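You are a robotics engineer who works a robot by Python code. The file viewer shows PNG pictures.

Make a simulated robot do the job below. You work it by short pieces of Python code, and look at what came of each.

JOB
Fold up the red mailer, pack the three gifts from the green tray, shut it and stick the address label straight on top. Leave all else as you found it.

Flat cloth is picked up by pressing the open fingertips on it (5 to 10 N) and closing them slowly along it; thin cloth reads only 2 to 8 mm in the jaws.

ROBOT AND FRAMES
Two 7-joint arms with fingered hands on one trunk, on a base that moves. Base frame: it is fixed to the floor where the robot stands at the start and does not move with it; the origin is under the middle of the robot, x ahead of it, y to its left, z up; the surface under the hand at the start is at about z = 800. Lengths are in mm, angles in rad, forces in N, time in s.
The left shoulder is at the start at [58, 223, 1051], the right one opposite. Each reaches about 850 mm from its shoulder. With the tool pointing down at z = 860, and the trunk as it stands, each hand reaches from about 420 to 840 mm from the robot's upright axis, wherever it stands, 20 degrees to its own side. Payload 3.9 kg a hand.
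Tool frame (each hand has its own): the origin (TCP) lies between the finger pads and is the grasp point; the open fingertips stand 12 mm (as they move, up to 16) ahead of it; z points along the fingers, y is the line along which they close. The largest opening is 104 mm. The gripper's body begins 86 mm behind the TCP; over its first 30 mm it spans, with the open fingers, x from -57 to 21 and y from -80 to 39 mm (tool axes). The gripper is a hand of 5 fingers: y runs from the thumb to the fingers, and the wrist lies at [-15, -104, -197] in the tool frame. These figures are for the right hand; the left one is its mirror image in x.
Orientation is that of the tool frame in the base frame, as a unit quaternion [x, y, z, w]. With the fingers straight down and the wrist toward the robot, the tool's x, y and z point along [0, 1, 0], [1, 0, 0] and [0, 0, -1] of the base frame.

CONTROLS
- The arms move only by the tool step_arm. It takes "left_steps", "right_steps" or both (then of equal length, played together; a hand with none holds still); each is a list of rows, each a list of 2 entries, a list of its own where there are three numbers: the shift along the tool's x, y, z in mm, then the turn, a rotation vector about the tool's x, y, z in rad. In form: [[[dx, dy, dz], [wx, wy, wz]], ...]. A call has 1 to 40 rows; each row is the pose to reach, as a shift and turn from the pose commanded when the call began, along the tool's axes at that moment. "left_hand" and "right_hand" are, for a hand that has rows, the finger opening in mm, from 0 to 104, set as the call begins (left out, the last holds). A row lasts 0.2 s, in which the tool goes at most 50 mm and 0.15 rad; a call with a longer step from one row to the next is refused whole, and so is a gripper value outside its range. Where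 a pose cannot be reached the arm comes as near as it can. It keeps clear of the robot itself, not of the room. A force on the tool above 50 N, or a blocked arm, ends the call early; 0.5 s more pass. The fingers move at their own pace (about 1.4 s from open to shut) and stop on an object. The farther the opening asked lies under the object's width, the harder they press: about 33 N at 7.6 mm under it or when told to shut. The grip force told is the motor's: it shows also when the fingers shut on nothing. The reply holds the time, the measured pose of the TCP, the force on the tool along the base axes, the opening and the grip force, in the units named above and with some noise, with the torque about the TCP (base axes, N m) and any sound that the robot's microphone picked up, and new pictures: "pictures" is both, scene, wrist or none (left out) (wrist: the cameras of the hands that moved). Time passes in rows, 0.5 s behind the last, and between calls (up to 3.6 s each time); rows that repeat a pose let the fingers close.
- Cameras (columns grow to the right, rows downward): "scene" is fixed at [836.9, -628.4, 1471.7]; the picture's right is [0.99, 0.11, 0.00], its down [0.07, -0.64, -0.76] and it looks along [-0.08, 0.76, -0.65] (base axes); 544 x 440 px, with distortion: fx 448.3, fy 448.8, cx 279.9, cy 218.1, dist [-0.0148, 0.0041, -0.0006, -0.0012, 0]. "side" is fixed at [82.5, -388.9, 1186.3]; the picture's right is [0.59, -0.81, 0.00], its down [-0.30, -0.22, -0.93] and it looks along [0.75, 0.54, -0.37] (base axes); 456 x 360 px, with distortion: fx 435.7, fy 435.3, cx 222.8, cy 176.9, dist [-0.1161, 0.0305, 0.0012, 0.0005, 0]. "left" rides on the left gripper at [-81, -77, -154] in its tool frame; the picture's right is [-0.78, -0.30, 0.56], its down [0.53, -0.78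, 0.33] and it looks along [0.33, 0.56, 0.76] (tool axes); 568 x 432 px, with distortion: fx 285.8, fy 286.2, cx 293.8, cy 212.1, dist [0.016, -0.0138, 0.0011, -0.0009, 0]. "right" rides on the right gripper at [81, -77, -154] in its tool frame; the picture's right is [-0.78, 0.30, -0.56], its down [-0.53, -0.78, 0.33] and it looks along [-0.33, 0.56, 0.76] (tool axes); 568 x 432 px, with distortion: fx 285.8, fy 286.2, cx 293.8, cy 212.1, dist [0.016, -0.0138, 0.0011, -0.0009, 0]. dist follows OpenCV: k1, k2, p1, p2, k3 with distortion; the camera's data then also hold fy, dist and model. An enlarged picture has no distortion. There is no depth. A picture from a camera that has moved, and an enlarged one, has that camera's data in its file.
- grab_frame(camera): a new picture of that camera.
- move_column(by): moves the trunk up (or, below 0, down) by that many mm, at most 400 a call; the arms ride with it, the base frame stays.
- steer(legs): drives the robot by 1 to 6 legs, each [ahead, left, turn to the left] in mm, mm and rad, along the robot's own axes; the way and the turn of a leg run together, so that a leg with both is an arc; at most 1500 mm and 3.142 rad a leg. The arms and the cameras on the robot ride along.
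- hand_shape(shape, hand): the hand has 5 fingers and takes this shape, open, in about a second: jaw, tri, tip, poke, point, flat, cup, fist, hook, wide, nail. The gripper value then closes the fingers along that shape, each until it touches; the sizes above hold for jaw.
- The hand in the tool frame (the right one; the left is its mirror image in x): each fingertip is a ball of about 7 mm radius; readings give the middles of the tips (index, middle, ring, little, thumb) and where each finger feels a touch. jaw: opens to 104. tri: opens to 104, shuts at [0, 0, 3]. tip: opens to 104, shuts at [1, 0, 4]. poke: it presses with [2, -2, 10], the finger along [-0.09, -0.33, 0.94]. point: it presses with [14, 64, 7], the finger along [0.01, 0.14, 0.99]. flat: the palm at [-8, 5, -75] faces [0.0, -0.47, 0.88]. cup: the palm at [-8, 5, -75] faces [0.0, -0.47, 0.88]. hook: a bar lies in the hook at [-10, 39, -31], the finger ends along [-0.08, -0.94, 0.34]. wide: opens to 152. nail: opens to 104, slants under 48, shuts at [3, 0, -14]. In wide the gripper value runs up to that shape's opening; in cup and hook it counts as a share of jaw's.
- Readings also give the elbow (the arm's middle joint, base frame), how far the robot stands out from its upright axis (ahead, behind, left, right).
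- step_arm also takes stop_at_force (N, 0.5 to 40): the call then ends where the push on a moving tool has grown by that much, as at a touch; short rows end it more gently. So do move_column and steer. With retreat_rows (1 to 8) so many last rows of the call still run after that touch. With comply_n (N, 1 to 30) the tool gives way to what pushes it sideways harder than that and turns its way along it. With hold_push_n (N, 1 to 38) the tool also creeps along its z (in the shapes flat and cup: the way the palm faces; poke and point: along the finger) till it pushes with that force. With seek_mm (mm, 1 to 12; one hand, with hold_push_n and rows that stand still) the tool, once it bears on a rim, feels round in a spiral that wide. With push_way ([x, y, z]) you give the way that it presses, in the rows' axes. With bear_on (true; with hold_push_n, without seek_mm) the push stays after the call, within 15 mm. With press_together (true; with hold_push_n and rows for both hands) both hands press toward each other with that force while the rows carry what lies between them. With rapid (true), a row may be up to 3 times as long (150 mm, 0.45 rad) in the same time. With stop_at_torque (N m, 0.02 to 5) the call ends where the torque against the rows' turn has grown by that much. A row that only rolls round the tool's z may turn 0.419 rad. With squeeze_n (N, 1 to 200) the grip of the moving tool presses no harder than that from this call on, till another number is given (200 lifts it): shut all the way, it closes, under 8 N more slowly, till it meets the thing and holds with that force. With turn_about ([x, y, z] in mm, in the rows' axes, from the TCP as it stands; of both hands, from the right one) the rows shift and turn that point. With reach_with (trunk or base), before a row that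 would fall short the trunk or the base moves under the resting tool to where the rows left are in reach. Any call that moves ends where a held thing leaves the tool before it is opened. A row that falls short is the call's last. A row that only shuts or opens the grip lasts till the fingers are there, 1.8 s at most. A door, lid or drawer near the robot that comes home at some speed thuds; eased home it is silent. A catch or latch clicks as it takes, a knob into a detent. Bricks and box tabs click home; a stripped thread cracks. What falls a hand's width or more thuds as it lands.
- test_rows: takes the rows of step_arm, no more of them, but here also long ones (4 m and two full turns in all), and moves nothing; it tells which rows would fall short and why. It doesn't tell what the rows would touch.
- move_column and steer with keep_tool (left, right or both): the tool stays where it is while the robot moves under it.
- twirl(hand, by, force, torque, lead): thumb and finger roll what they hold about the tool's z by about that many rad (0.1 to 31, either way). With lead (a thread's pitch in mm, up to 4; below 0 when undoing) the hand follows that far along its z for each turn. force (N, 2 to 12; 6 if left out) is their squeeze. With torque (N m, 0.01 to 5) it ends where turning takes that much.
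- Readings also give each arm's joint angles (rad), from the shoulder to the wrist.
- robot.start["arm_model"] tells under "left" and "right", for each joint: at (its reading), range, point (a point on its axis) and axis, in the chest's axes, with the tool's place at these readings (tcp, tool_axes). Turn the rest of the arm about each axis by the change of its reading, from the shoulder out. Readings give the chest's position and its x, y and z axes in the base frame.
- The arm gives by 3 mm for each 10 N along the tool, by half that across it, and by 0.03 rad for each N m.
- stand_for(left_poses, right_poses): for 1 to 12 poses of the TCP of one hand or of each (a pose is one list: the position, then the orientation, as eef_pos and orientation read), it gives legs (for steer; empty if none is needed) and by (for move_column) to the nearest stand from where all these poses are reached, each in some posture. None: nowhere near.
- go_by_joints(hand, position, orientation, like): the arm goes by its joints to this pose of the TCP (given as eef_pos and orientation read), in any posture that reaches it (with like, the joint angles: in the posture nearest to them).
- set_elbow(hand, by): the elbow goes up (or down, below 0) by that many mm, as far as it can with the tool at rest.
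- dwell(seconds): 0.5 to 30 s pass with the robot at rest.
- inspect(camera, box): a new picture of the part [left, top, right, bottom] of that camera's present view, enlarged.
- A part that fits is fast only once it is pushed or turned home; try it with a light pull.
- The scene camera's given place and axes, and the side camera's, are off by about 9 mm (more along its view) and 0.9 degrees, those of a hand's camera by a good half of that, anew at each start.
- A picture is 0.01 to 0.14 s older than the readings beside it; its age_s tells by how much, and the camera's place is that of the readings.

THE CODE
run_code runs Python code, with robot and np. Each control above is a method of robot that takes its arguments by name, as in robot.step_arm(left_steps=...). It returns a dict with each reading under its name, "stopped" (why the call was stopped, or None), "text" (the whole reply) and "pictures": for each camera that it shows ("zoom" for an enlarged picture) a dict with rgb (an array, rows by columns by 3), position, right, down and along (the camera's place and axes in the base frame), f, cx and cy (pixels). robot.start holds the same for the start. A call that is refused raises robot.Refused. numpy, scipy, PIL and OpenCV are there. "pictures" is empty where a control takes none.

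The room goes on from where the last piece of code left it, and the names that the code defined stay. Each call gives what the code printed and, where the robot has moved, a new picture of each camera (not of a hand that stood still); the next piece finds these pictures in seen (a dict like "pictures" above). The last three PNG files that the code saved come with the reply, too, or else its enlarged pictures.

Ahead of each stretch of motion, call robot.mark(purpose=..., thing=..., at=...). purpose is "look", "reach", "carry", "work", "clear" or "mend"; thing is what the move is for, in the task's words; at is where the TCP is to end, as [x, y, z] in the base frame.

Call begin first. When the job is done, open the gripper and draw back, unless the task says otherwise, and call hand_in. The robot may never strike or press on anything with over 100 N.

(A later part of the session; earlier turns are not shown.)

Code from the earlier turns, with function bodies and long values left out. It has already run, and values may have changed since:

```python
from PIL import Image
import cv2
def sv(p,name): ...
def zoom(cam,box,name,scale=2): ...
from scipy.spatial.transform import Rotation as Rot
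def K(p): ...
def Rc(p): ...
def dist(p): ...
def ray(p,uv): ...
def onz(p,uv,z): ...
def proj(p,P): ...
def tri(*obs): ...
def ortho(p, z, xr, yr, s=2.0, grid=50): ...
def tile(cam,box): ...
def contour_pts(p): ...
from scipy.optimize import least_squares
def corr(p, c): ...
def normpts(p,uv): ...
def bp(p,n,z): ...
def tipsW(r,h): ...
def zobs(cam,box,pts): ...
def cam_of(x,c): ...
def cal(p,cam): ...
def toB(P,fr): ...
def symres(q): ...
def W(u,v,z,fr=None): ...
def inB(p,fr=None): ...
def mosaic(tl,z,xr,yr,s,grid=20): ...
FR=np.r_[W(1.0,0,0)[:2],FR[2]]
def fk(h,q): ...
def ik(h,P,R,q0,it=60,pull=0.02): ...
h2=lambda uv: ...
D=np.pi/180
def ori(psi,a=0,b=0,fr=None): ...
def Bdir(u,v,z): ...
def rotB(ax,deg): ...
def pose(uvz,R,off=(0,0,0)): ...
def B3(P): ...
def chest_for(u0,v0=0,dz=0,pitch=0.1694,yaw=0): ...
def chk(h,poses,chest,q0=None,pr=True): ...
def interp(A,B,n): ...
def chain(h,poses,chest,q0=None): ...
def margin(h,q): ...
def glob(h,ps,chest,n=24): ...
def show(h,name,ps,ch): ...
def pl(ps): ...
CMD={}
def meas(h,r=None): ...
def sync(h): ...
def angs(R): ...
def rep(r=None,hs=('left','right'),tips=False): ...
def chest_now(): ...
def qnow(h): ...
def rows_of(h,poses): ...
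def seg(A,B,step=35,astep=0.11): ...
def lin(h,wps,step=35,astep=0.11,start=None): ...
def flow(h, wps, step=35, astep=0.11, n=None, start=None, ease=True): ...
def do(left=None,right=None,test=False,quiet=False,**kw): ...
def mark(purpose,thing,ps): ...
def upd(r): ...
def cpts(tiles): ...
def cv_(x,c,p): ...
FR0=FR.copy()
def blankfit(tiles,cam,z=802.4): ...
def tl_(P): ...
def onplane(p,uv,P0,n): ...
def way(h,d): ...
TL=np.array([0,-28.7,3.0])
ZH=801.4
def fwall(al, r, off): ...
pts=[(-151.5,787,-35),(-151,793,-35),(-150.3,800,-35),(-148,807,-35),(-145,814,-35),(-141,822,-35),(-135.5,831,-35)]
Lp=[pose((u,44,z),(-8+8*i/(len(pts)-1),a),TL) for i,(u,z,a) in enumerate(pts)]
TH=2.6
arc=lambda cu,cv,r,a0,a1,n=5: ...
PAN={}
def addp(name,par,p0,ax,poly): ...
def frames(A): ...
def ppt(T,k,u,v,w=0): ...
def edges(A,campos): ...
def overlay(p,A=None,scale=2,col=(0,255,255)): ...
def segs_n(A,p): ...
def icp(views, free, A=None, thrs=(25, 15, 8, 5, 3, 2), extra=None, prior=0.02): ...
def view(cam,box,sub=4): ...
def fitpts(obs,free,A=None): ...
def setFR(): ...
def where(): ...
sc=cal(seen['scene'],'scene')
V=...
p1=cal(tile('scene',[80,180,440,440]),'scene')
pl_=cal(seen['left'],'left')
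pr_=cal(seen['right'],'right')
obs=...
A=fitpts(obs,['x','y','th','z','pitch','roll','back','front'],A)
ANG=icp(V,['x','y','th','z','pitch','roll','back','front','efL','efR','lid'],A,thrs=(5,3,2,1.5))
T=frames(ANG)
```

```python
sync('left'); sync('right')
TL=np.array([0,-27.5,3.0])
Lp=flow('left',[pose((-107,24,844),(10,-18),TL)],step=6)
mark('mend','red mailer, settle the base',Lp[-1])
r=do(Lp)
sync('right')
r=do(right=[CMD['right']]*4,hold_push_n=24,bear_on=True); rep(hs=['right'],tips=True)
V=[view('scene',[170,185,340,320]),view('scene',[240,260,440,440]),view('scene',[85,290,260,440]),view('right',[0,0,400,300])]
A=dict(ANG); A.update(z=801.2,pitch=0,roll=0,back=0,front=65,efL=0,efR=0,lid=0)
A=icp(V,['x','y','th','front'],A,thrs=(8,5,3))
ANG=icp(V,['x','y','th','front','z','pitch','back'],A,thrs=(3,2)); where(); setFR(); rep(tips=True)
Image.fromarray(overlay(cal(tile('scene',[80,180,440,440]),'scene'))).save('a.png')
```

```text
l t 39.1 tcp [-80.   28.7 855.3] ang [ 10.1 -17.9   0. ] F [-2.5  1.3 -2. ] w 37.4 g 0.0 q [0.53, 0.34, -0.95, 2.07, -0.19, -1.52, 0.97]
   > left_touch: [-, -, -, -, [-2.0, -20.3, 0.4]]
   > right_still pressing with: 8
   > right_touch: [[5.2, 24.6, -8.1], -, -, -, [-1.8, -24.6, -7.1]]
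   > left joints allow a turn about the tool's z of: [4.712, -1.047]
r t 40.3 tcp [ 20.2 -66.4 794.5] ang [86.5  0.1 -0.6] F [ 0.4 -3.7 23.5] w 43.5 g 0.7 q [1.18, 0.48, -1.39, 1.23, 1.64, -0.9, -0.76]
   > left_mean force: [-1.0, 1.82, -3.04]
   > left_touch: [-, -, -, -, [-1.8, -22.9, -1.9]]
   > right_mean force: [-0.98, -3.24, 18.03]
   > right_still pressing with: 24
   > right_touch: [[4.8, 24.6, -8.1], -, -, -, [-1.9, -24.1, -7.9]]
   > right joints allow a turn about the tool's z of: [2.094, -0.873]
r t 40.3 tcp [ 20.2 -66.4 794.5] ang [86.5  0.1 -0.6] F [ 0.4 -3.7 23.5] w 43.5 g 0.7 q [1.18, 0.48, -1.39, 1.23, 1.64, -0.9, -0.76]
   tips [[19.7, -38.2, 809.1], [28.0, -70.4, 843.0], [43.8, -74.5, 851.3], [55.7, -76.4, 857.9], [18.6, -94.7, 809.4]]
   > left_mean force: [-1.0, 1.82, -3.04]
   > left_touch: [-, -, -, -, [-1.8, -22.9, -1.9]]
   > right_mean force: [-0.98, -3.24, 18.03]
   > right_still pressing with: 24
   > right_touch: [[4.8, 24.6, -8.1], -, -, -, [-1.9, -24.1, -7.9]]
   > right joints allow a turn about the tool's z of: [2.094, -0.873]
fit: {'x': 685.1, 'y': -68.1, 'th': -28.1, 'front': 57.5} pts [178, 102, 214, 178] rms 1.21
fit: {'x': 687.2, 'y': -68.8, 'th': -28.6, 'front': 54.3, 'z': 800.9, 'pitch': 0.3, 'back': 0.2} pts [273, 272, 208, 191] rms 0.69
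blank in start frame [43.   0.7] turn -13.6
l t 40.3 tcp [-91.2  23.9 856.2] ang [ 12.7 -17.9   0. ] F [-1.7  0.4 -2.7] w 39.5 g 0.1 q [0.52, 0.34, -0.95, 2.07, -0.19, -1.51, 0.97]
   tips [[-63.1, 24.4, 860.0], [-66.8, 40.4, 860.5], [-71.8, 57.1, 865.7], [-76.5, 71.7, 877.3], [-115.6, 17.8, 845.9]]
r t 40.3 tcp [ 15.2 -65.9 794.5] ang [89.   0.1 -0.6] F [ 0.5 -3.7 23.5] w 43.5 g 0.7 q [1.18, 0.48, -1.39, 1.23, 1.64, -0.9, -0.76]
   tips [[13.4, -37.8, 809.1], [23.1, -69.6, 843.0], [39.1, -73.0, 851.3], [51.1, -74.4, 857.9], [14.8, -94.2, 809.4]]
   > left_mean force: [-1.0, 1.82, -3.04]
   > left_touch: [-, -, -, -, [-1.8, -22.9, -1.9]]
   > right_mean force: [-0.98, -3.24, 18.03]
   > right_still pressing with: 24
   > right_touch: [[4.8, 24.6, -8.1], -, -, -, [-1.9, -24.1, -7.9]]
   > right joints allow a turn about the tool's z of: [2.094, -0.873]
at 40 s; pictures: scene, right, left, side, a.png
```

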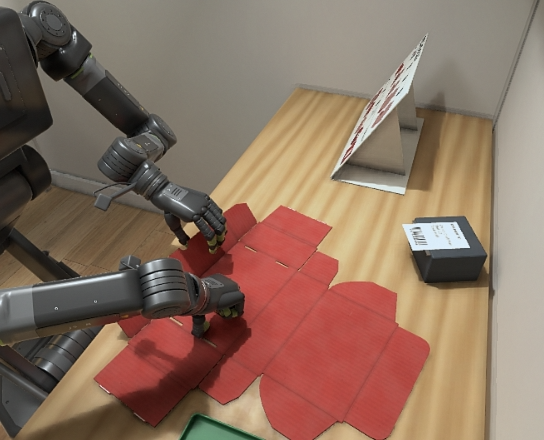

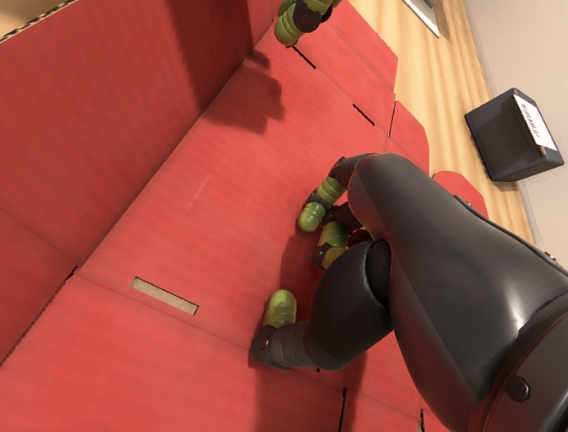

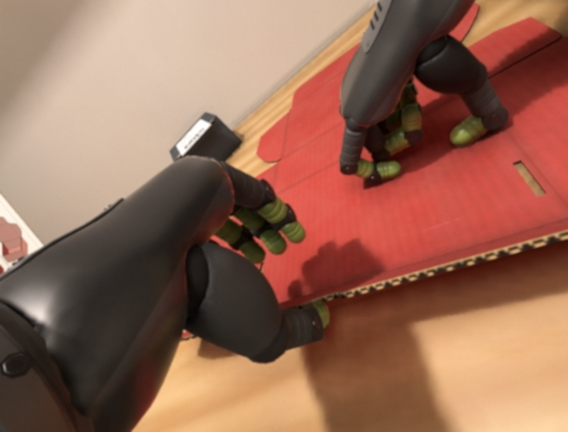

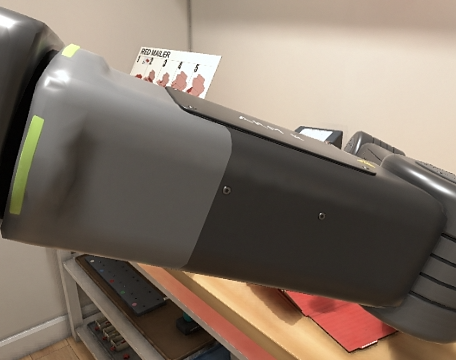

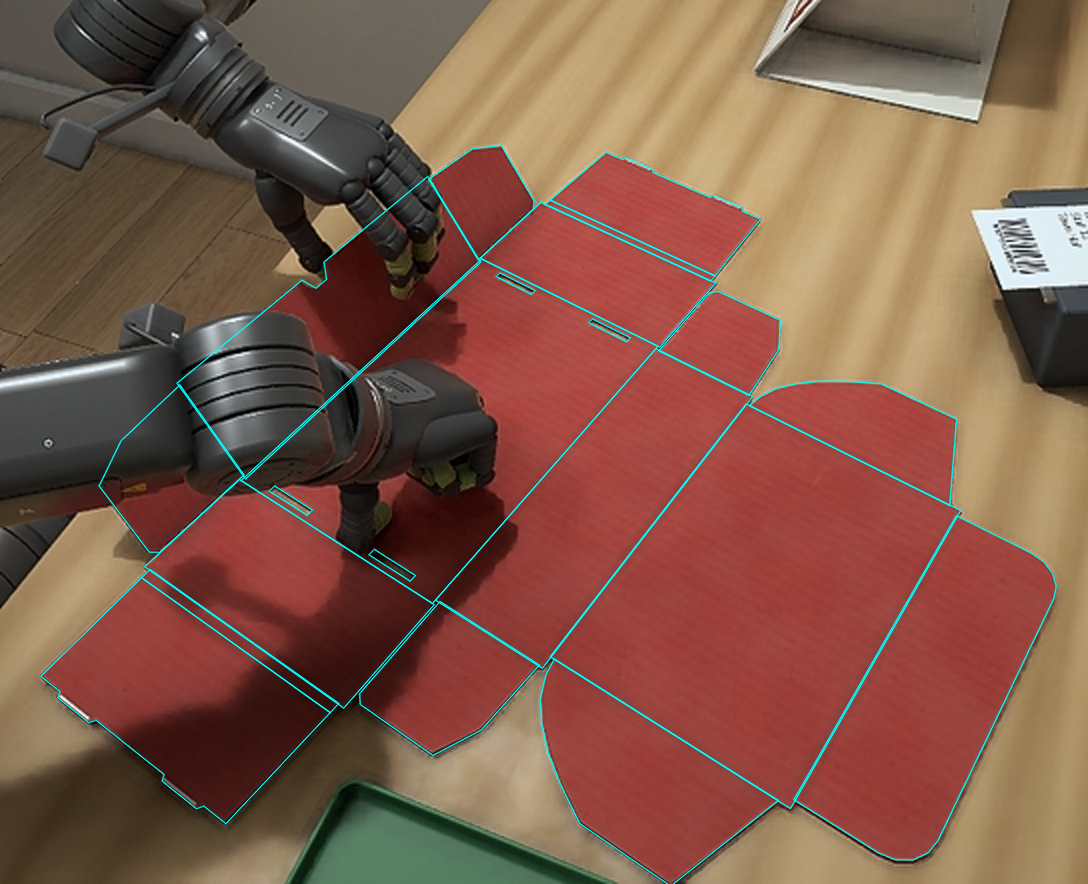

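```python
sync('left'); TL=np.array([0,-27.5,3.0])
als=np.linspace(58,120,11)[1:]
Lp=[]
for al in als:
    f=(al-58)/62; u,z=fwall(al,59-4*f,9.3); Lp.append(pose((u,18,z),(12.7-7*f,-18+8*f),TL))
do(Lp,test=True)
mark('work','red mailer, fold the front wall up',Lp[-1])
r=do(Lp+[Lp[-1]]*2); rep(hs=['left'],tips=True)
def refit(free,V,thrs=(10,6,4,2.5),**init):
    global ANG
    A=dict(ANG); A.update(init); ANG=icp(V,free,A,thrs=thrs); where(); setFR()
V=[view('scene',[170,185,340,320]),view('scene',[240,260,440,440]),view('scene',[85,290,260,440]),view('right',[0,0,400,300]),view('left',[250,100,568,432])]
refit(['x','y','th','front'],V,front=118,z=801.2,pitch=0,back=0)
Image.fromarray(overlay(cal(tile('scene',[80,180,440,440]),'scene'))).save('a.png')
```

```text
10 rows: every row is in reach
left fingertips at the last pose, as now bent (base frame): [[694.0, -53.0, 862.0], [701.0, -37.0, 862.0], [708.0, -22.0, 866.0], [713.0, -8.0, 878.0], [646.0, -27.0, 853.0]]
l t 43.0 tcp [-29.2  20.8 862.2] ang [  5.8 -10.2  -0.3] F [-4.7  1.4 -0.6] w 39.5 g 0.1 q [0.7, 0.26, -0.85, 1.83, 0.11, -1.44, 0.78]
   > left_mean force: [-3.31, 2.46, -0.19]
   > left_touch: [-, -, -, -, [-1.6, -22.5, 5.8]]
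   > right_mean force: [-0.17, -3.34, 22.79]
   > right_still pressing with: 24
   > right_touch: [[5.0, 25.3, -7.8], -, -, -, [-3.0, -25.8, -7.9]]
   > left joints allow a turn about the tool's z of: [3.665, -1.222]
l t 43.0 tcp [-29.2  20.8 862.2] ang [  5.8 -10.2  -0.3] F [-4.7  1.4 -0.6] w 39.5 g 0.1 q [0.7, 0.26, -0.85, 1.83, 0.11, -1.44, 0.78]
   tips [[-0.9, 17.9, 862.2], [-2.6, 34.2, 862.7], [-4.8, 51.5, 867.9], [-6.1, 66.8, 879.5], [-55.8, 16.7, 855.5]]
   > left_mean force: [-3.31, 2.46, -0.19]
   > left_touch: [-, -, -, -, [-1.6, -22.5, 5.8]]
   > right_mean force: [-0.17, -3.34, 22.79]
   > right_still pressing with: 24
   > right_touch: [[5.0, 25.3, -7.8], -, -, -, [-3.0, -25.8, -7.9]]
   > left joints allow a turn about the tool's z of: [3.665, -1.222]
fit: {'x': 688.9, 'y': -69.0, 'th': -29.2, 'front': 118.6} pts [180, 284, 157, 308, 380] rms 0.95
blank in start frame [44.7  0.9] turn -14.3
at 43 s; pictures: scene, left, side, a.png
```

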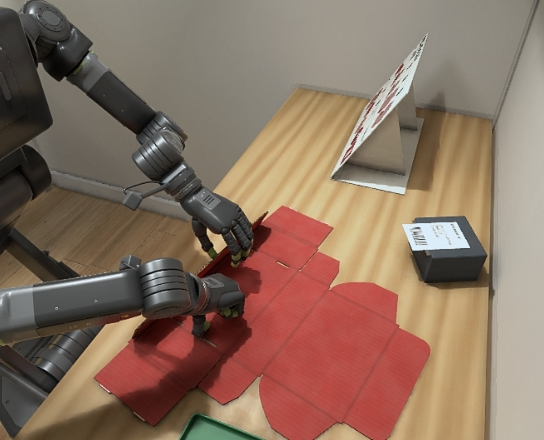

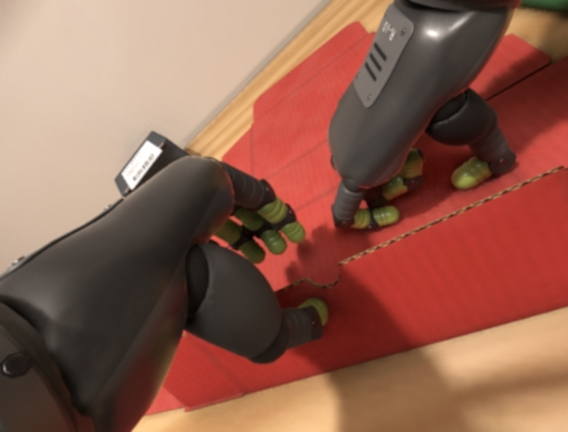

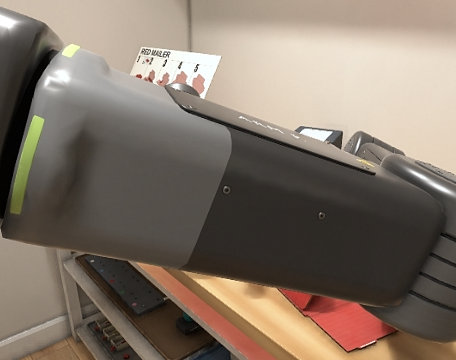

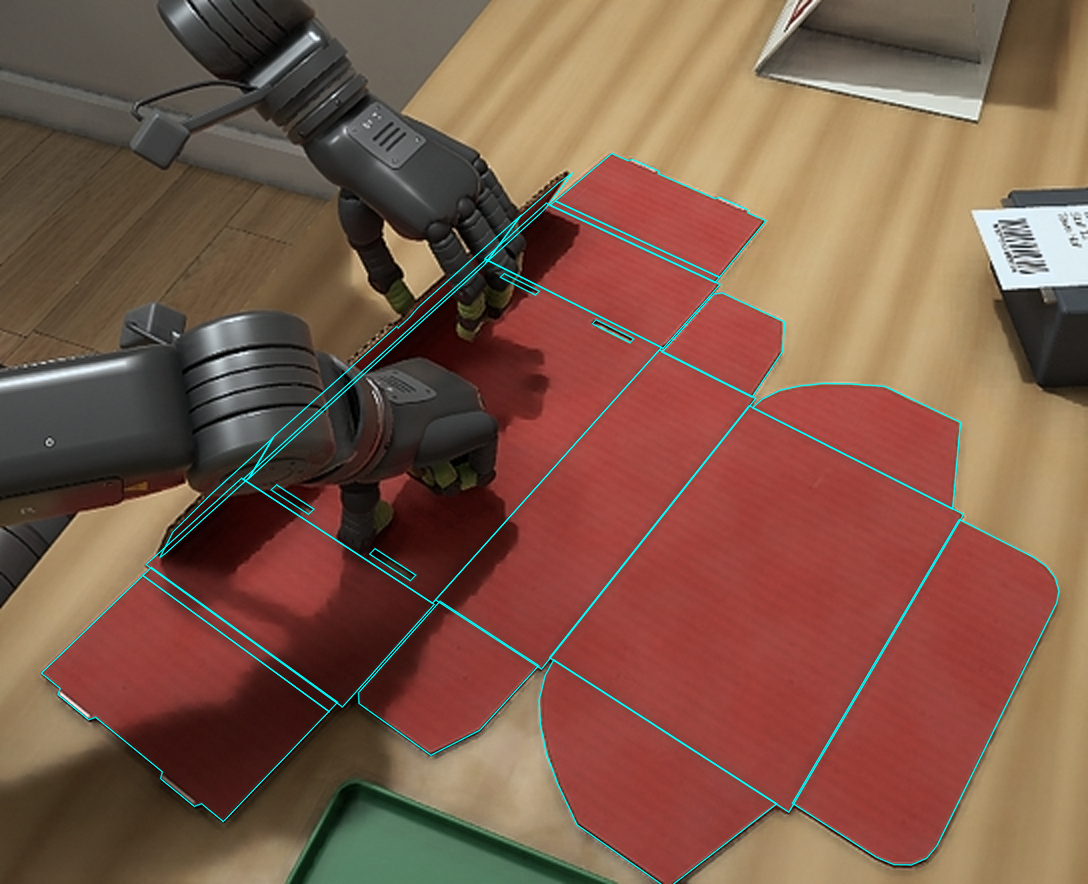

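```python
sync('left')
t=pose((-79,30,848),(0,-3))
Lp=flow('left',[pose((-55,22,862),(3,-7)),t],step=10)
mark('reach','red mailer, front wall',t)
r=do(Lp,left_hand=56); rep(hs=['left'],tips=True)
V=[view('scene',[170,185,340,320]),view('scene',[240,260,440,440]),view('scene',[85,290,260,440]),view('right',[0,0,400,300]),view('left',[250,100,568,432])]
sc=cal(seen['scene'],'scene')
Image.fromarray(overlay(cal(tile('scene',[80,180,440,440]),'scene'),dict(ANG,front=85))).save('a.png')
```

```text
l t 45.8 tcp [-78.2  30.2 847.7] ang [ 0.3 -2.9  0.2] F [-0.7 -1.   0.4] w 56.6 g 0.1 q [0.66, 0.36, -0.84, 1.93, 0.29, -1.49, 0.69]
   > right_still pressing with: 24
   > right_touch: [[4.7, 25.0, -8.5], -, -, -, [-2.4, -25.1, -8.9]]
   > left joints allow a turn about the tool's z of: [3.665, -1.047]
l t 45.8 tcp [-78.2  30.2 847.7] ang [ 0.3 -2.9  0.2] F [-0.7 -1.   0.4] w 56.6 g 0.1 q [0.66, 0.36, -0.84, 1.93, 0.29, -1.49, 0.69]
   tips [[-42.9, 24.3, 845.6], [-42.1, 41.6, 845.3], [-42.2, 58.4, 849.7], [-40.6, 72.6, 860.9], [-113.5, 30.3, 842.5]]
   > right_still pressing with: 24
   > right_touch: [[4.7, 25.0, -8.5], -, -, -, [-2.4, -25.1, -8.9]]
   > left joints allow a turn about the tool's z of: [3.665, -1.047]
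at 46 s; pictures: scene, left, side, a.png
```

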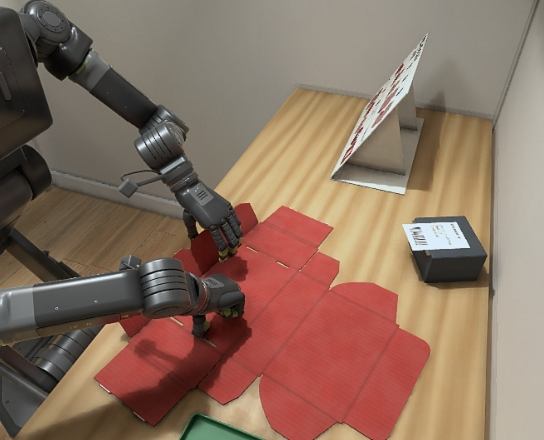

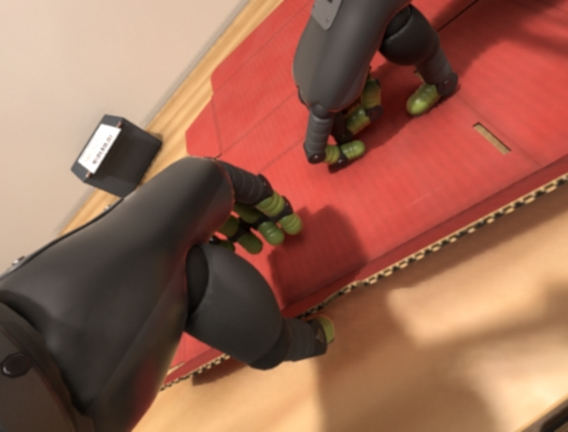

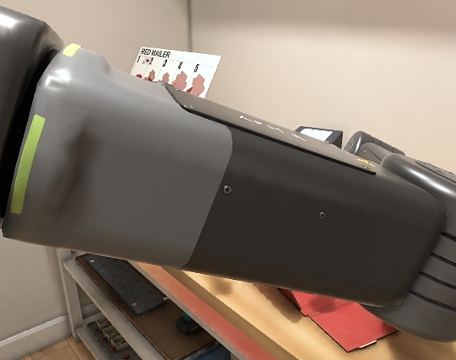

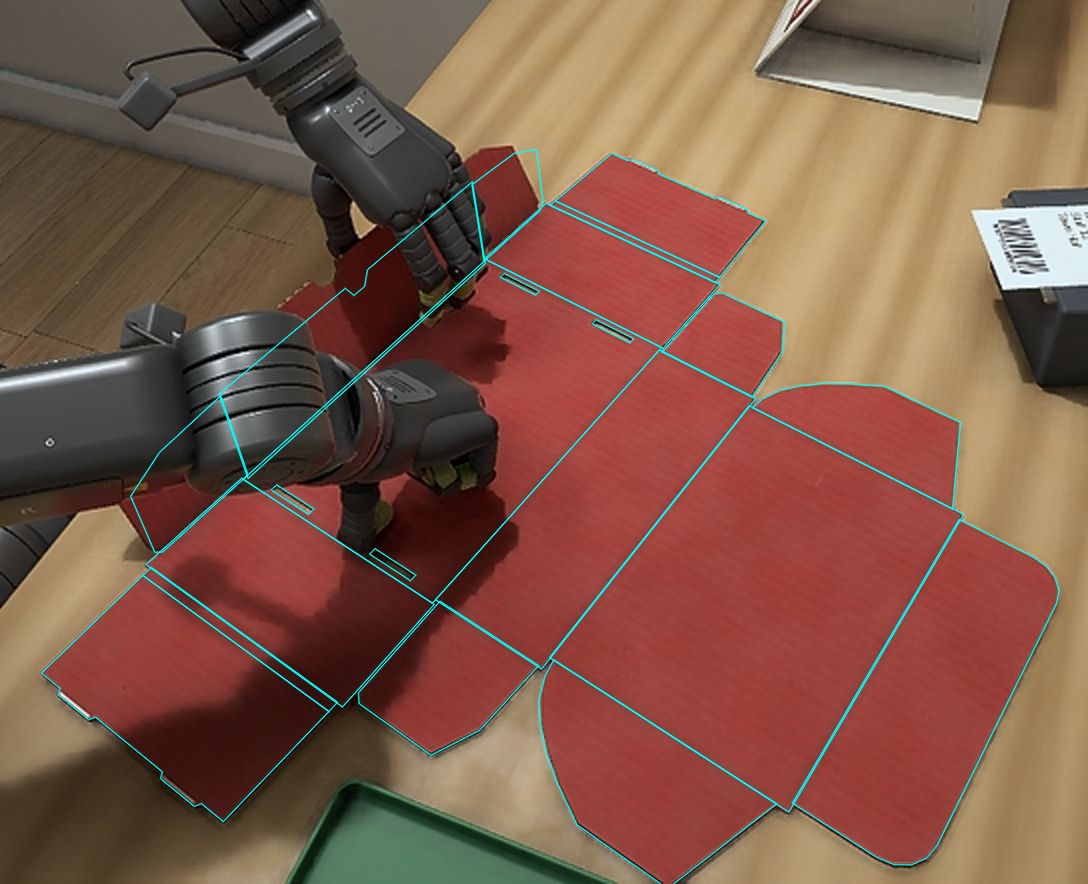

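```python
refit(['front','efL','efR'],V,front=60,thrs=(6,4,2.5))
Image.fromarray(overlay(cal(tile('scene',[130,180,290,300]),'scene'))).save('a.png')
p=zoom('left',[230,240,400,380],'b.png')
```

```text
fit: {'front': 63.1, 'efL': -1.2, 'efR': 1.5} pts [251, 284, 198, 175, 156] rms 0.73
blank in start frame [44.7  0.9] turn -14.3
at 46 s; pictures: a.png, b.png
```

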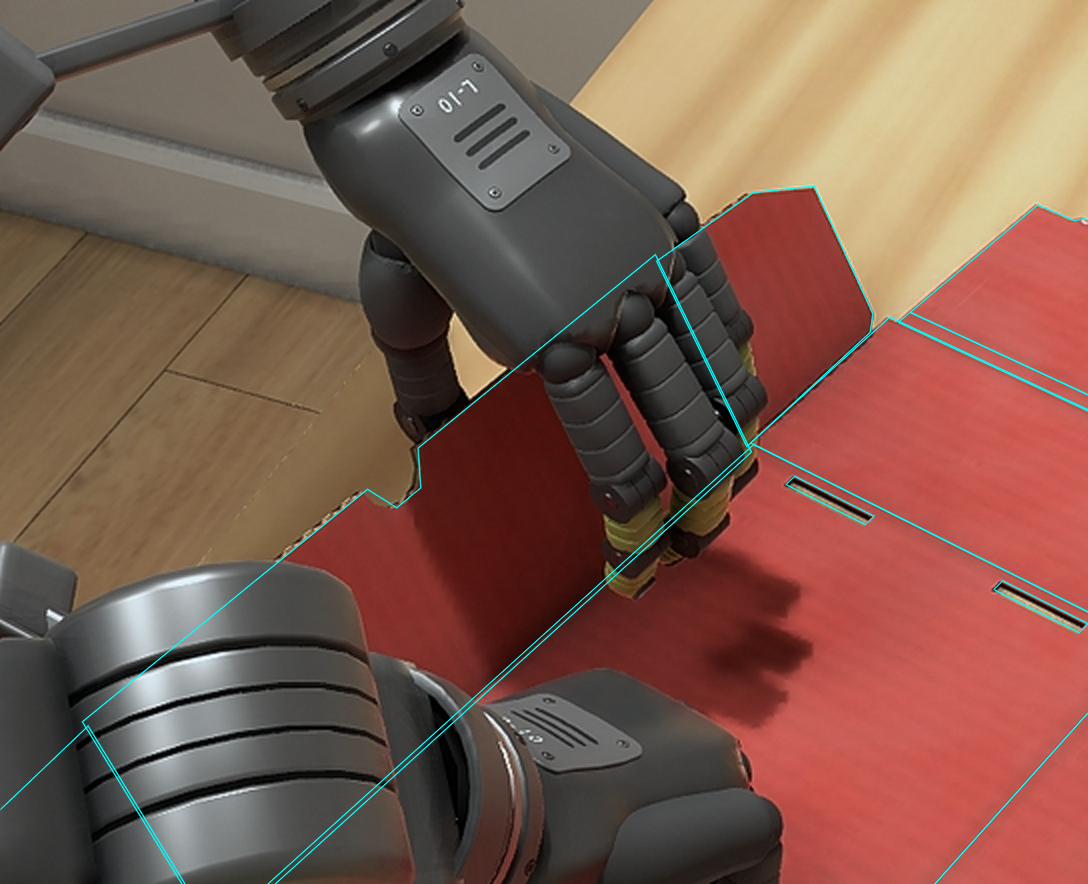

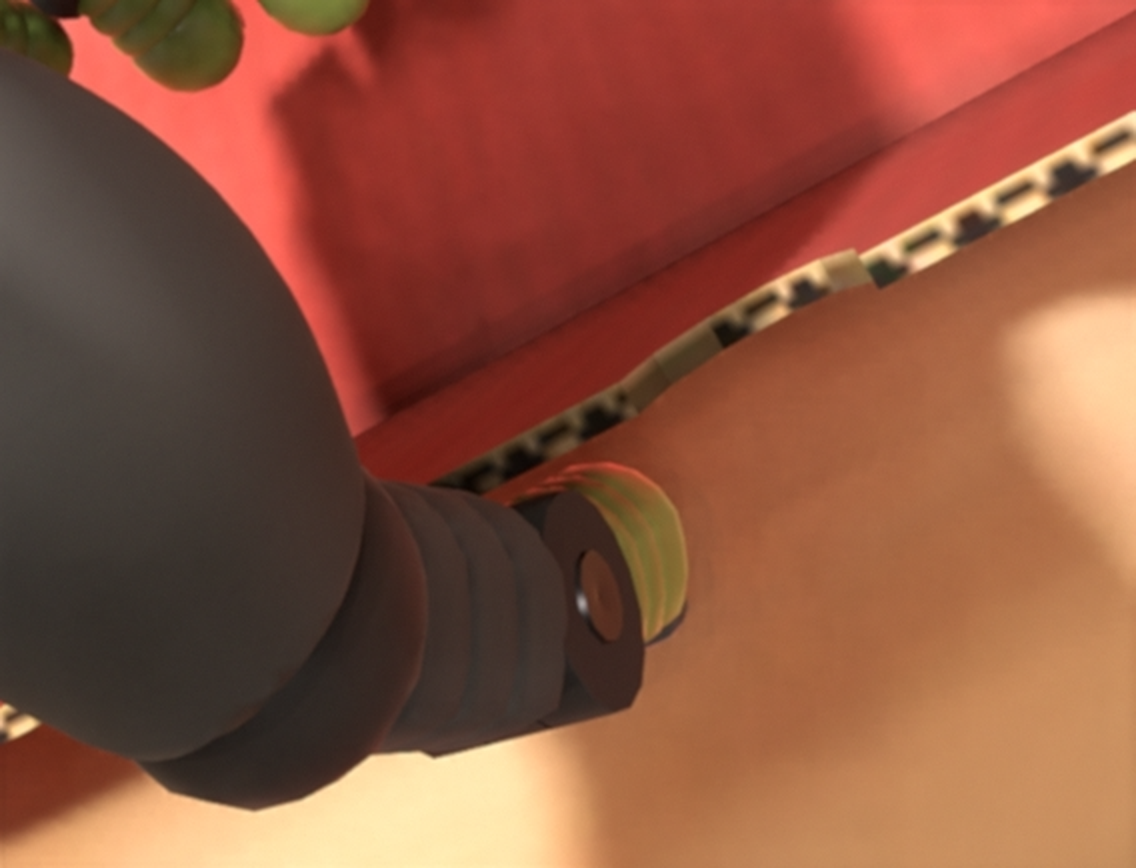

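```python
sync('left'); TL=np.array([0,-35.5,3.0])
Lp=[]
for al in np.linspace(68,147,11):
    f=(al-68)/79; u,z=fwall(al,54+2*f,9.3); Lp.append(pose((u,32+8*min(1,0.2+f)*0+4,z),(0,-6+6*f),TL))
do(Lp,test=True)
mark('work','red mailer, crease the front wall past upright',Lp[-1])
r=do(Lp+[Lp[-1]]*2); rep(hs=['left'],tips=True)
V=[view('scene',[170,185,340,320]),view('scene',[240,260,440,440]),view('scene',[85,290,260,440]),view('right',[0,0,400,300]),view('left',[250,100,568,432])]
refit(['x','y','th','front'],V,front=145,efL=0,efR=0)
Image.fromarray(overlay(cal(tile('scene',[80,180,440,440]),'scene'))).save('a.png')
```

```text
11 rows: every row is in reach
left fingertips at the last pose, as now bent (base frame): [[734.0, -61.0, 838.0], [742.0, -46.0, 838.0], [752.0, -32.0, 842.0], [761.0, -20.0, 854.0], [675.0, -21.0, 839.0]]
l t 48.9 tcp [ -2.9  35.2 844.8] ang [-0.3  0.2 -0.1] F [-9.7  0.5  5.3] w 58.0 g 0.1 q [0.82, 0.24, -0.81, 1.57, 0.38, -1.4, 0.57]
   > left_mean force: [-6.66, 4.41, 5.7]
   > left_touch: [-, -, -, -, [1.2, -35.5, 6.8]]
   > right_mean force: [0.61, -3.85, 22.98]
   > right_still pressing with: 24
   > right_touch: [[4.6, 24.4, -8.0], -, -, -, [-3.2, -25.0, -8.0]]
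   > left joints allow a turn about the tool's z of: [1.92, -1.571]
l t 48.9 tcp [ -2.9  35.2 844.8] ang [-0.3  0.2 -0.1] F [-9.7  0.5  5.3] w 58.0 g 0.1 q [0.82, 0.24, -0.81, 1.57, 0.38, -1.4, 0.57]
   tips [[32.1, 28.9, 840.8], [33.1, 46.2, 840.3], [33.4, 63.0, 844.7], [35.7, 77.2, 855.8], [-42.5, 36.5, 841.3]]
   > left_mean force: [-6.66, 4.41, 5.7]
   > left_touch: [-, -, -, -, [1.2, -35.5, 6.8]]
   > right_mean force: [0.61, -3.85, 22.98]
   > right_still pressing with: 24
   > right_touch: [[4.6, 24.4, -8.0], -, -, -, [-3.2, -25.0, -8.0]]
   > left joints allow a turn about the tool's z of: [1.92, -1.571]
fit: {'x': 688.9, 'y': -69.1, 'th': -29.2, 'front': 138.5} pts [201, 292, 168, 287, 197] rms 0.72
blank in start frame [44.7  0.8] turn -14.3
at 49 s; pictures: scene, left, side, a.png
```

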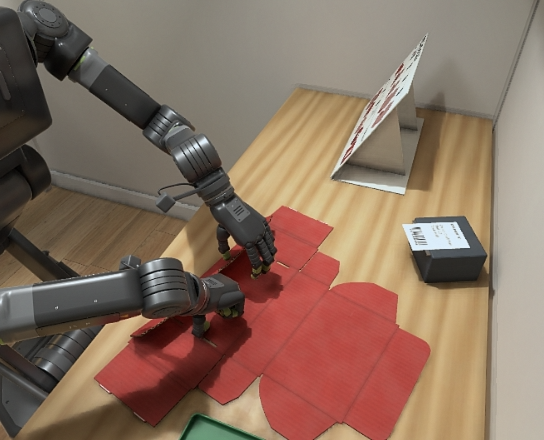

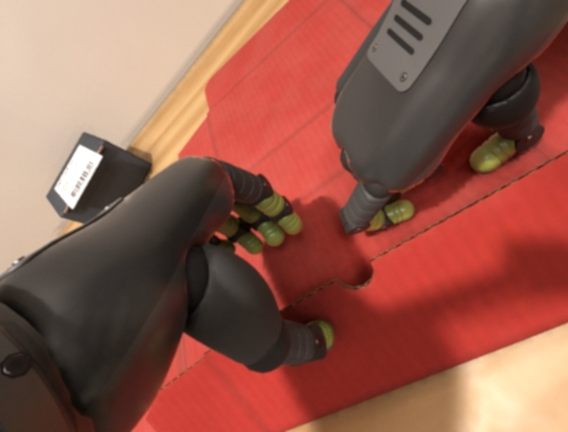

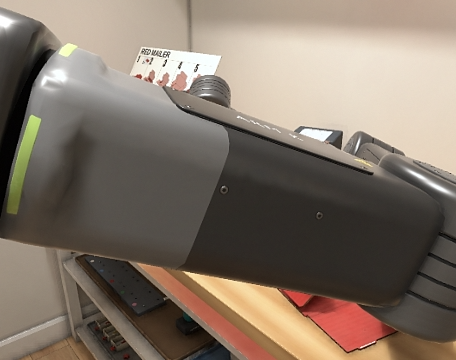

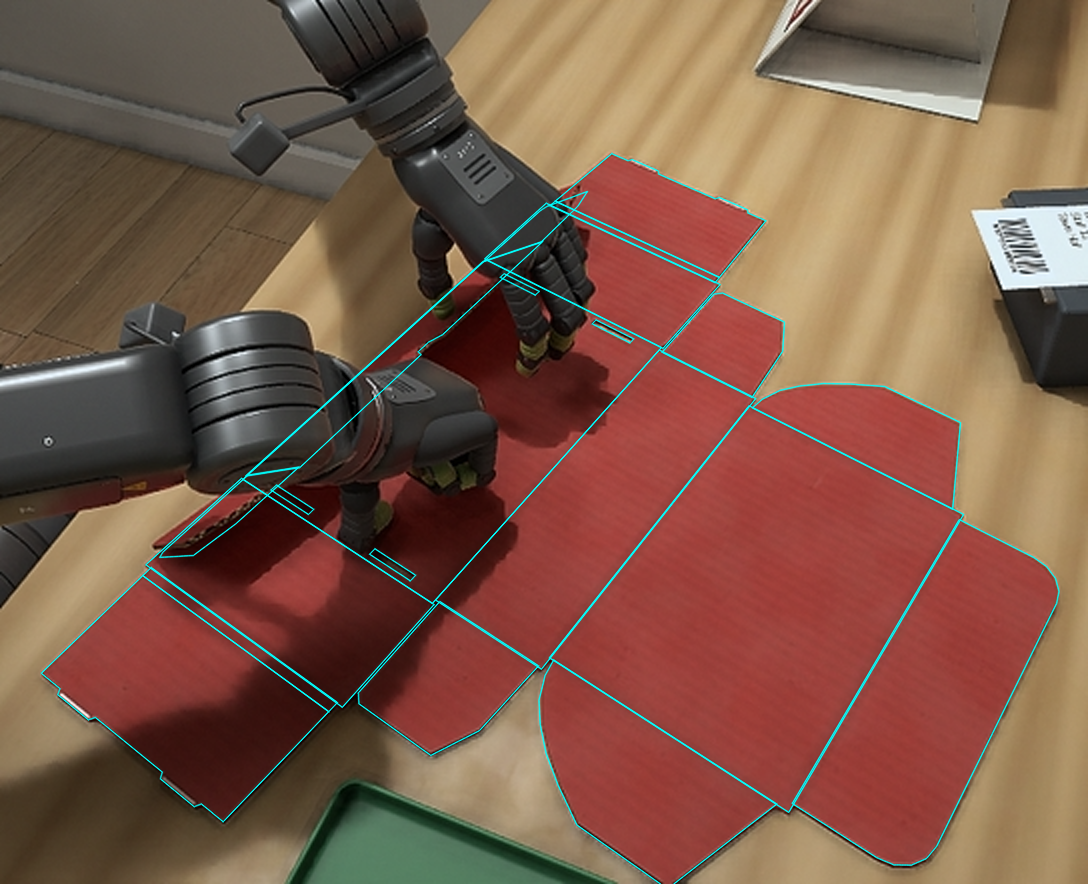

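```python
refit(['front','efL','efR'],V,thrs=(10,6,4,2.5),efL=-5,efR=-5)
sync('left')
t=pose((-78,32,846),(0,-2))
Lp=flow('left',[pose((-20,34,858),(0,-1)),pose((-50,33,858),(0,-2)),t],step=14)
mark('reach','red mailer, front wall',t)
r=do(Lp); rep(hs=['left'],tips=True)
V=[view('scene',[170,185,340,320]),view('scene',[85,290,260,440]),view('right',[0,0,400,300]),view('left',[250,100,568,432])]
refit(['front'],V,front=78,efL=0,efR=0,thrs=(12,8,5,3))
refit(['front','efL','efR'],V,thrs=(5,3,2))
Image.fromarray(overlay(cal(tile('scene',[80,180,440,440]),'scene'))).save('a.png')
```

```text
fit: {'front': 138.4, 'efL': -6.7, 'efR': -6.7} pts [210, 292, 192, 284, 197] rms 0.69
blank in start frame [44.7  0.8] turn -14.3
l t 50.9 tcp [-75.4  32.6 842.5] ang [ 0.1 -2.1 -0. ] F [ 0.8 -0.5  0.5] w 55.7 g 0.1 q [0.66, 0.36, -0.84, 1.91, 0.3, -1.48, 0.69]
   > right_still pressing with: 24
   > right_touch: [[5.1, 25.1, -8.9], -, -, -, [-3.1, -25.0, -7.7]]
   > left joints allow a turn about the tool's z of: [3.665, -1.047]
l t 50.9 tcp [-75.4  32.6 842.5] ang [ 0.1 -2.1 -0. ] F [ 0.8 -0.5  0.5] w 55.7 g 0.1 q [0.66, 0.36, -0.84, 1.91, 0.3, -1.48, 0.69]
   tips [[-40.2, 26.5, 839.9], [-39.3, 43.8, 839.5], [-39.3, 60.6, 843.9], [-37.6, 74.8, 855.1], [-110.4, 32.0, 838.7]]
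   > right_still pressing with: 24
   > right_touch: [[5.1, 25.1, -8.9], -, -, -, [-3.1, -25.0, -7.7]]
   > left joints allow a turn about the tool's z of: [3.665, -1.047]
fit: {'front': 73.5} pts [221, 194, 313, 149] rms 0.99
blank in start frame [44.7  0.8] turn -14.3
fit: {'front': 73.5, 'efL': 2.6, 'efR': 1.0} pts [219, 176, 299, 134] rms 0.82
blank in start frame [44.7  0.8] turn -14.3
at 51 s; pictures: scene, left, side, a.png
```

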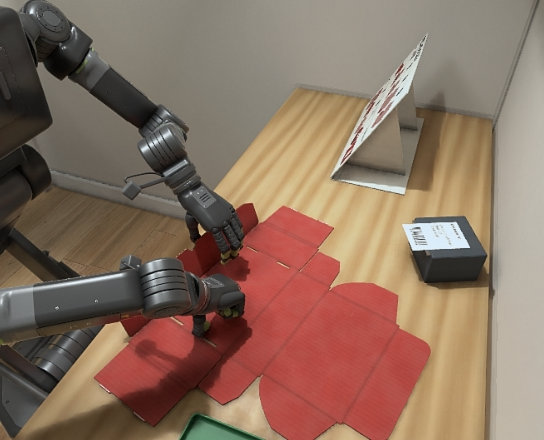

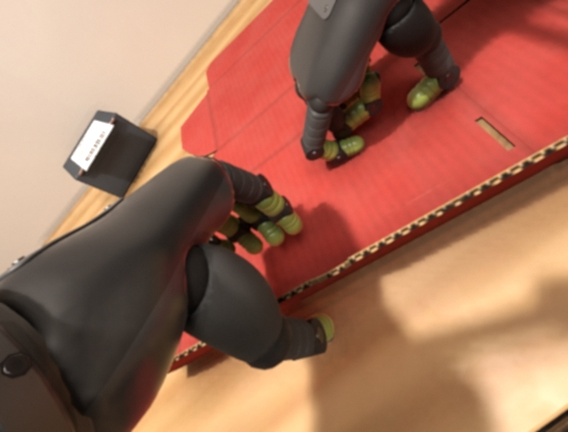

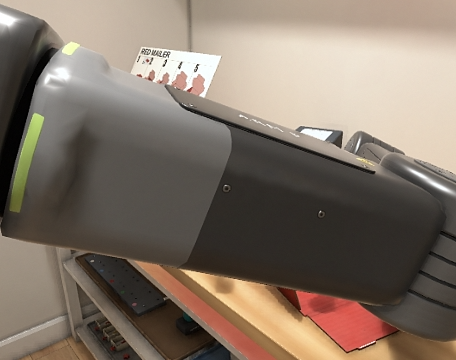

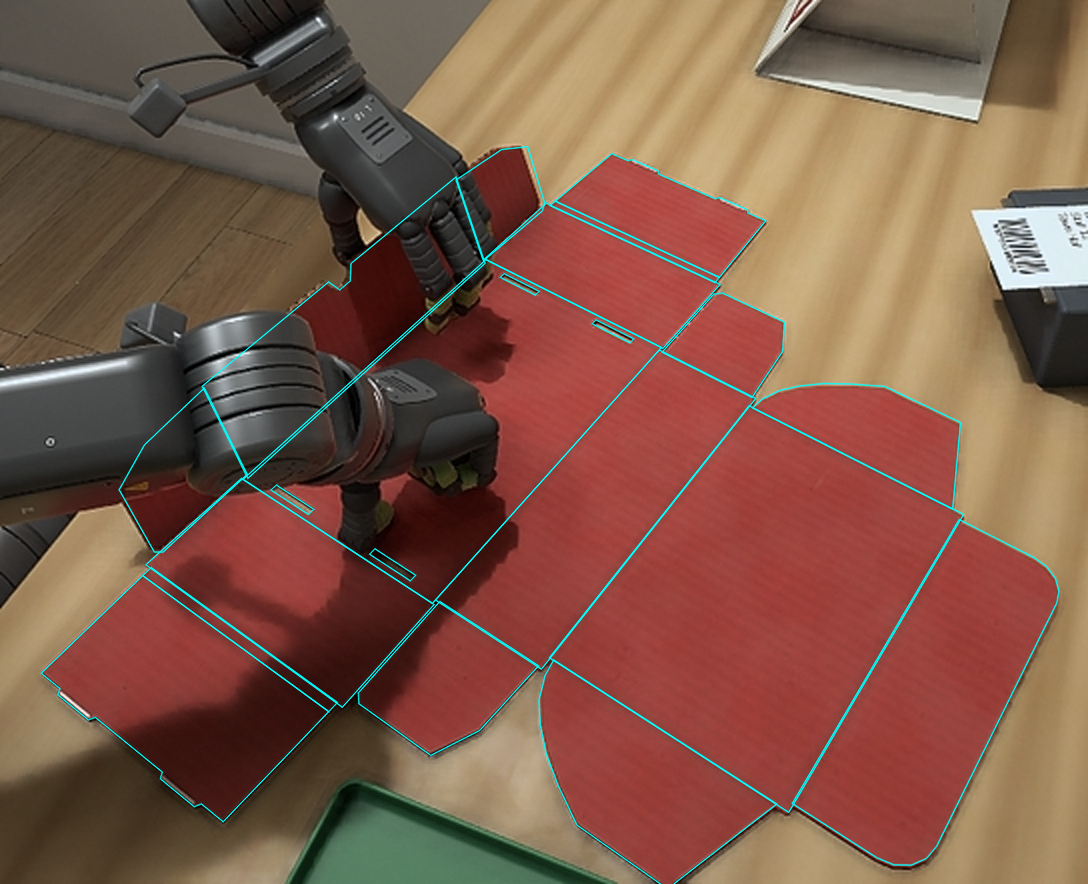

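```python
ANG.update(efL=0,efR=0)
sync('left')
u,z=fwall(73.5,44,0); t=pose((u,30,z),(0,-15))
mark('reach','red mailer, front wall',t)
r=do(flow('left',[t],n=6)+[t]*2,left_hand=0,squeeze_n=22); print(r['left_fingertips'])
sync('right')
t=pose((70,-140,875),(80,0))
Rp=flow('right',[pose((20,-72,830),(88,0)),t],step=25)
mark('clear','red mailer',t)
r=do(right=Rp)
r=upd(robot.hand_shape(shape='flat',hand='right')); rep(tips=True); print(r['right_fingertips'])
```

```text
l t 53.0 tcp [-88.   29.5 845.9] ang [ -0.2 -15.    0.4] F [0.1 1.1 0.3] w 0.3 g 16.0 q [0.52, 0.44, -0.87, 2.06, 0.06, -1.31, 0.77]
   > left_mean force: [-0.08, 0.23, -0.26]
   > left_touch: [[-6.2, -1.9, 4.8], [11.0, -2.5, 5.1], -, -, [0.0, -6.6, 2.5]]
   > right_mean force: [-1.24, -4.24, 24.33]
   > right_still pressing with: 24
   > right_touch: [[6.0, 25.2, -7.9], -, -, -, [-3.3, -24.9, -8.7]]
   > left joints allow a turn about the tool's z of: [4.189, -1.396]
[[-5.6, 2.0, 3.5], [11.4, 4.3, 3.9], [27.8, 4.1, 0.1], [42.7, 6.2, -12.4], [-0.1, -11.9, 4.7]]
r t 55.2 tcp [  68.7 -140.3  860.1] ang [80.2 -0.2  0.9] F [ 0.3 -0.7 -0.3] w 44.0 g 0.1 q [1.27, 0.64, -1.33, 1.24, 1.72, -0.99, -0.71]
   > left_touch: [[-6.8, -3.2, 3.8], [11.1, -2.4, 3.1], [27.7, -3.4, 0.8], -, [-0.4, -6.3, 3.2]]
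   > right joints allow a turn about the tool's z of: [3.316, -0.873]
l t 56.1 tcp [-87.6  30.3 844.7] ang [ -0.4 -14.9   0.4] F [-0.5 -0.1  2.7] w 0.3 g 21.4 q [0.52, 0.44, -0.87, 2.06, 0.06, -1.32, 0.76]
   tips [[-85.7, 23.3, 840.9], [-84.5, 41.4, 841.0], [-86.0, 58.5, 845.2], [-90.4, 72.5, 856.4], [-97.8, 30.3, 839.0]]
r t 56.1 tcp [  68.5 -140.2  859.9] ang [80.2 -0.1  0.9] F [-0.4  0.6  0.3] w 0.1 g 0.2 q [1.27, 0.64, -1.33, 1.24, 1.71, -0.99, -0.71]
   tips [[74.3, -43.3, 884.3], [97.6, -39.2, 876.2], [117.0, -53.0, 878.3], [137.2, -84.3, 886.6], [28.5, -80.6, 907.7]]
   > left_touch: [[-6.6, -2.8, 3.7], [10.8, -3.7, 4.0], [27.7, -3.9, 1.1], -, [-0.6, -6.0, 2.9]]
[[11.1, 96.5, -24.1], [-11.3, 104.5, -16.4], [-32.7, 94.2, -18.8], [-57.8, 66.8, -27.5], [50.3, 52.0, -47.0]]
at 56 s; pictures: scene, right, left, side
```

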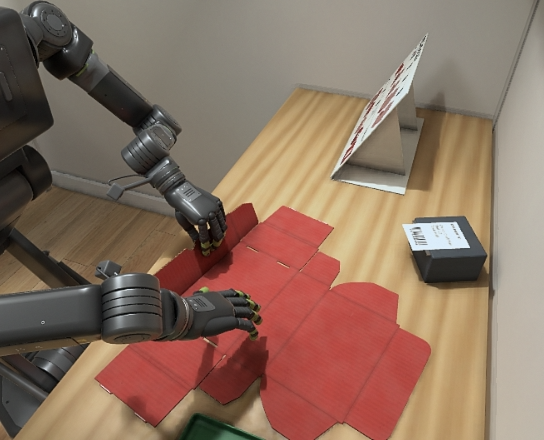

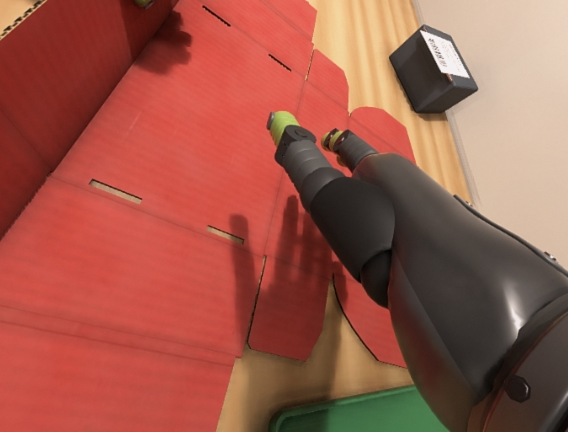

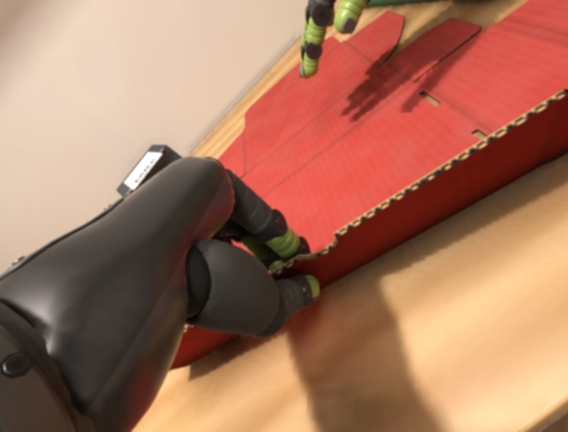

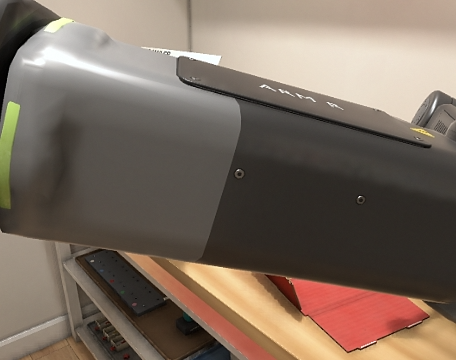

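```python
sync('left'); sync('right')
FRa=FR.copy(); FRt=np.r_[W(-38,35,0,FR0)[:2],FR0[2]]
def rel(ps,fr): Rz=Rot.from_euler('z',fr[2]); return (Rz.inv().apply(ps[0]-[fr[0],fr[1],0]),Rz.inv()*ps[1])
def unrel(q,fr): Rz=Rot.from_euler('z',fr[2]); return (Rz.apply(q[0])+[fr[0],fr[1],0],Rz*q[1])
gA=rel(CMD['left'],FRa)
def lifted(g,h,extra=0):  # front crease raised by h, straight up, hand turned with the base
    ga=np.arcsin(h/445)+extra*D; Ry=Rot.from_euler('y',ga); c=np.array([-76.3,0,801.3]); return (c+[0,0,h]+Ry.apply(g[0]-c),Ry*g[1])
FR[:]=FRt
IT=np.array([11,96.5,-24.0]); MT=np.array([-11.3,104.5,-16.4])
Lw=[unrel(lifted(gA,8),FRa*0.9+FRt*0.1),unrel(lifted(gA,14),FRa*0.5+FRt*0.5),unrel(lifted(gA,30),FRa*.1+FRt*.9),unrel(lifted(gA,95,2),FRt)]
Lp=flow('left',Lw,step=11,astep=0.035)
Rw=[pose((205,-165,885),(65,0),MT),pose((222,-212,835),(55,0),MT)]
Rp=flow('right',Rw,n=len(Lp)-3)
do(Lp,Rp,test=True)
mark('carry','red mailer',Lp[-1])
r=do(Lp,Rp); rep(tips=True)
A=dict(ANG); A.update(x=FRt[0],y=FRt[1],th=FRt[2]/D,pitch=14,z=801.3+95-18,back=2,lid=2,front=73)
Image.fromarray(overlay(cal(tile('scene',[60,150,420,440]),'scene'),A)).save('a.png')
```

```text
17 rows: every row is in reach
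left fingertips at the last pose, as now bent (base frame): [[550.0, 27.0, 936.0], [556.0, 44.0, 936.0], [559.0, 61.0, 940.0], [563.0, 75.0, 952.0], [540.0, 37.0, 937.0]]
right fingertips at the last pose, as now bent (base frame): [[756.0, -266.0, 842.0], [777.0, -278.0, 835.0], [783.0, -301.0, 837.0], [778.0, -337.0, 846.0], [698.0, -264.0, 865.0]]
l t 60.7 tcp [-76.1  28.9 939.6] ang [ 0.2 -0.9  0. ] F [ 1.  -0.2 -0.3] w 0.3 g 22.2 q [0.94, 0.43, -1.04, 2.31, 0.47, -2.01, 1.25]
r t 60.7 tcp [ 151.4 -290.9  818. ] ang [55.1  0.4 -0.3] F [-0.1  0.1 -0.1] w 96.0 g 0.1 q [1.21, 0.67, -1.29, 0.98, 1.77, -0.95, -0.87]
   > left_touch: [[-6.9, -0.9, 4.2], [10.9, -4.1, 4.2], [26.3, -5.5, 0.1], -, [-0.6, -4.9, 3.4]]
   > left joints allow a turn about the tool's z of: [4.538, -1.222]
   > right joints allow a turn about the tool's z of: [2.793, -0.524]
l t 60.7 tcp [-76.1  28.9 939.6] ang [ 0.2 -0.9  0. ] F [ 1.  -0.2 -0.3] w 0.3 g 22.2 q [0.94, 0.43, -1.04, 2.31, 0.47, -2.01, 1.25]
   tips [[-72.4, 23.1, 935.6], [-75.3, 41.3, 935.5], [-77.6, 56.4, 940.4], [-76.4, 71.1, 951.4], [-85.8, 27.1, 935.9]]
r t 60.7 tcp [ 151.4 -290.9  818. ] ang [55.1  0.4 -0.3] F [-0.1  0.1 -0.1] w 96.0 g 0.1 q [1.21, 0.67, -1.29, 0.98, 1.77, -0.95, -0.87]
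   tips [[197.4, -205.1, 841.4], [220.0, -209.7, 836.5], [233.8, -228.5, 841.3], [239.8, -260.0, 853.8], [149.1, -220.9, 864.6]]
   > left_touch: [[-6.9, -0.9, 4.2], [10.9, -4.1, 4.2], [26.3, -5.5, 0.1], -, [-0.6, -4.9, 3.4]]
   > left joints allow a turn about the tool's z of: [4.538, -1.222]
   > right joints allow a turn about the tool's z of: [2.793, -0.524]
at 61 s; pictures: scene, right, left, side, a.png
```

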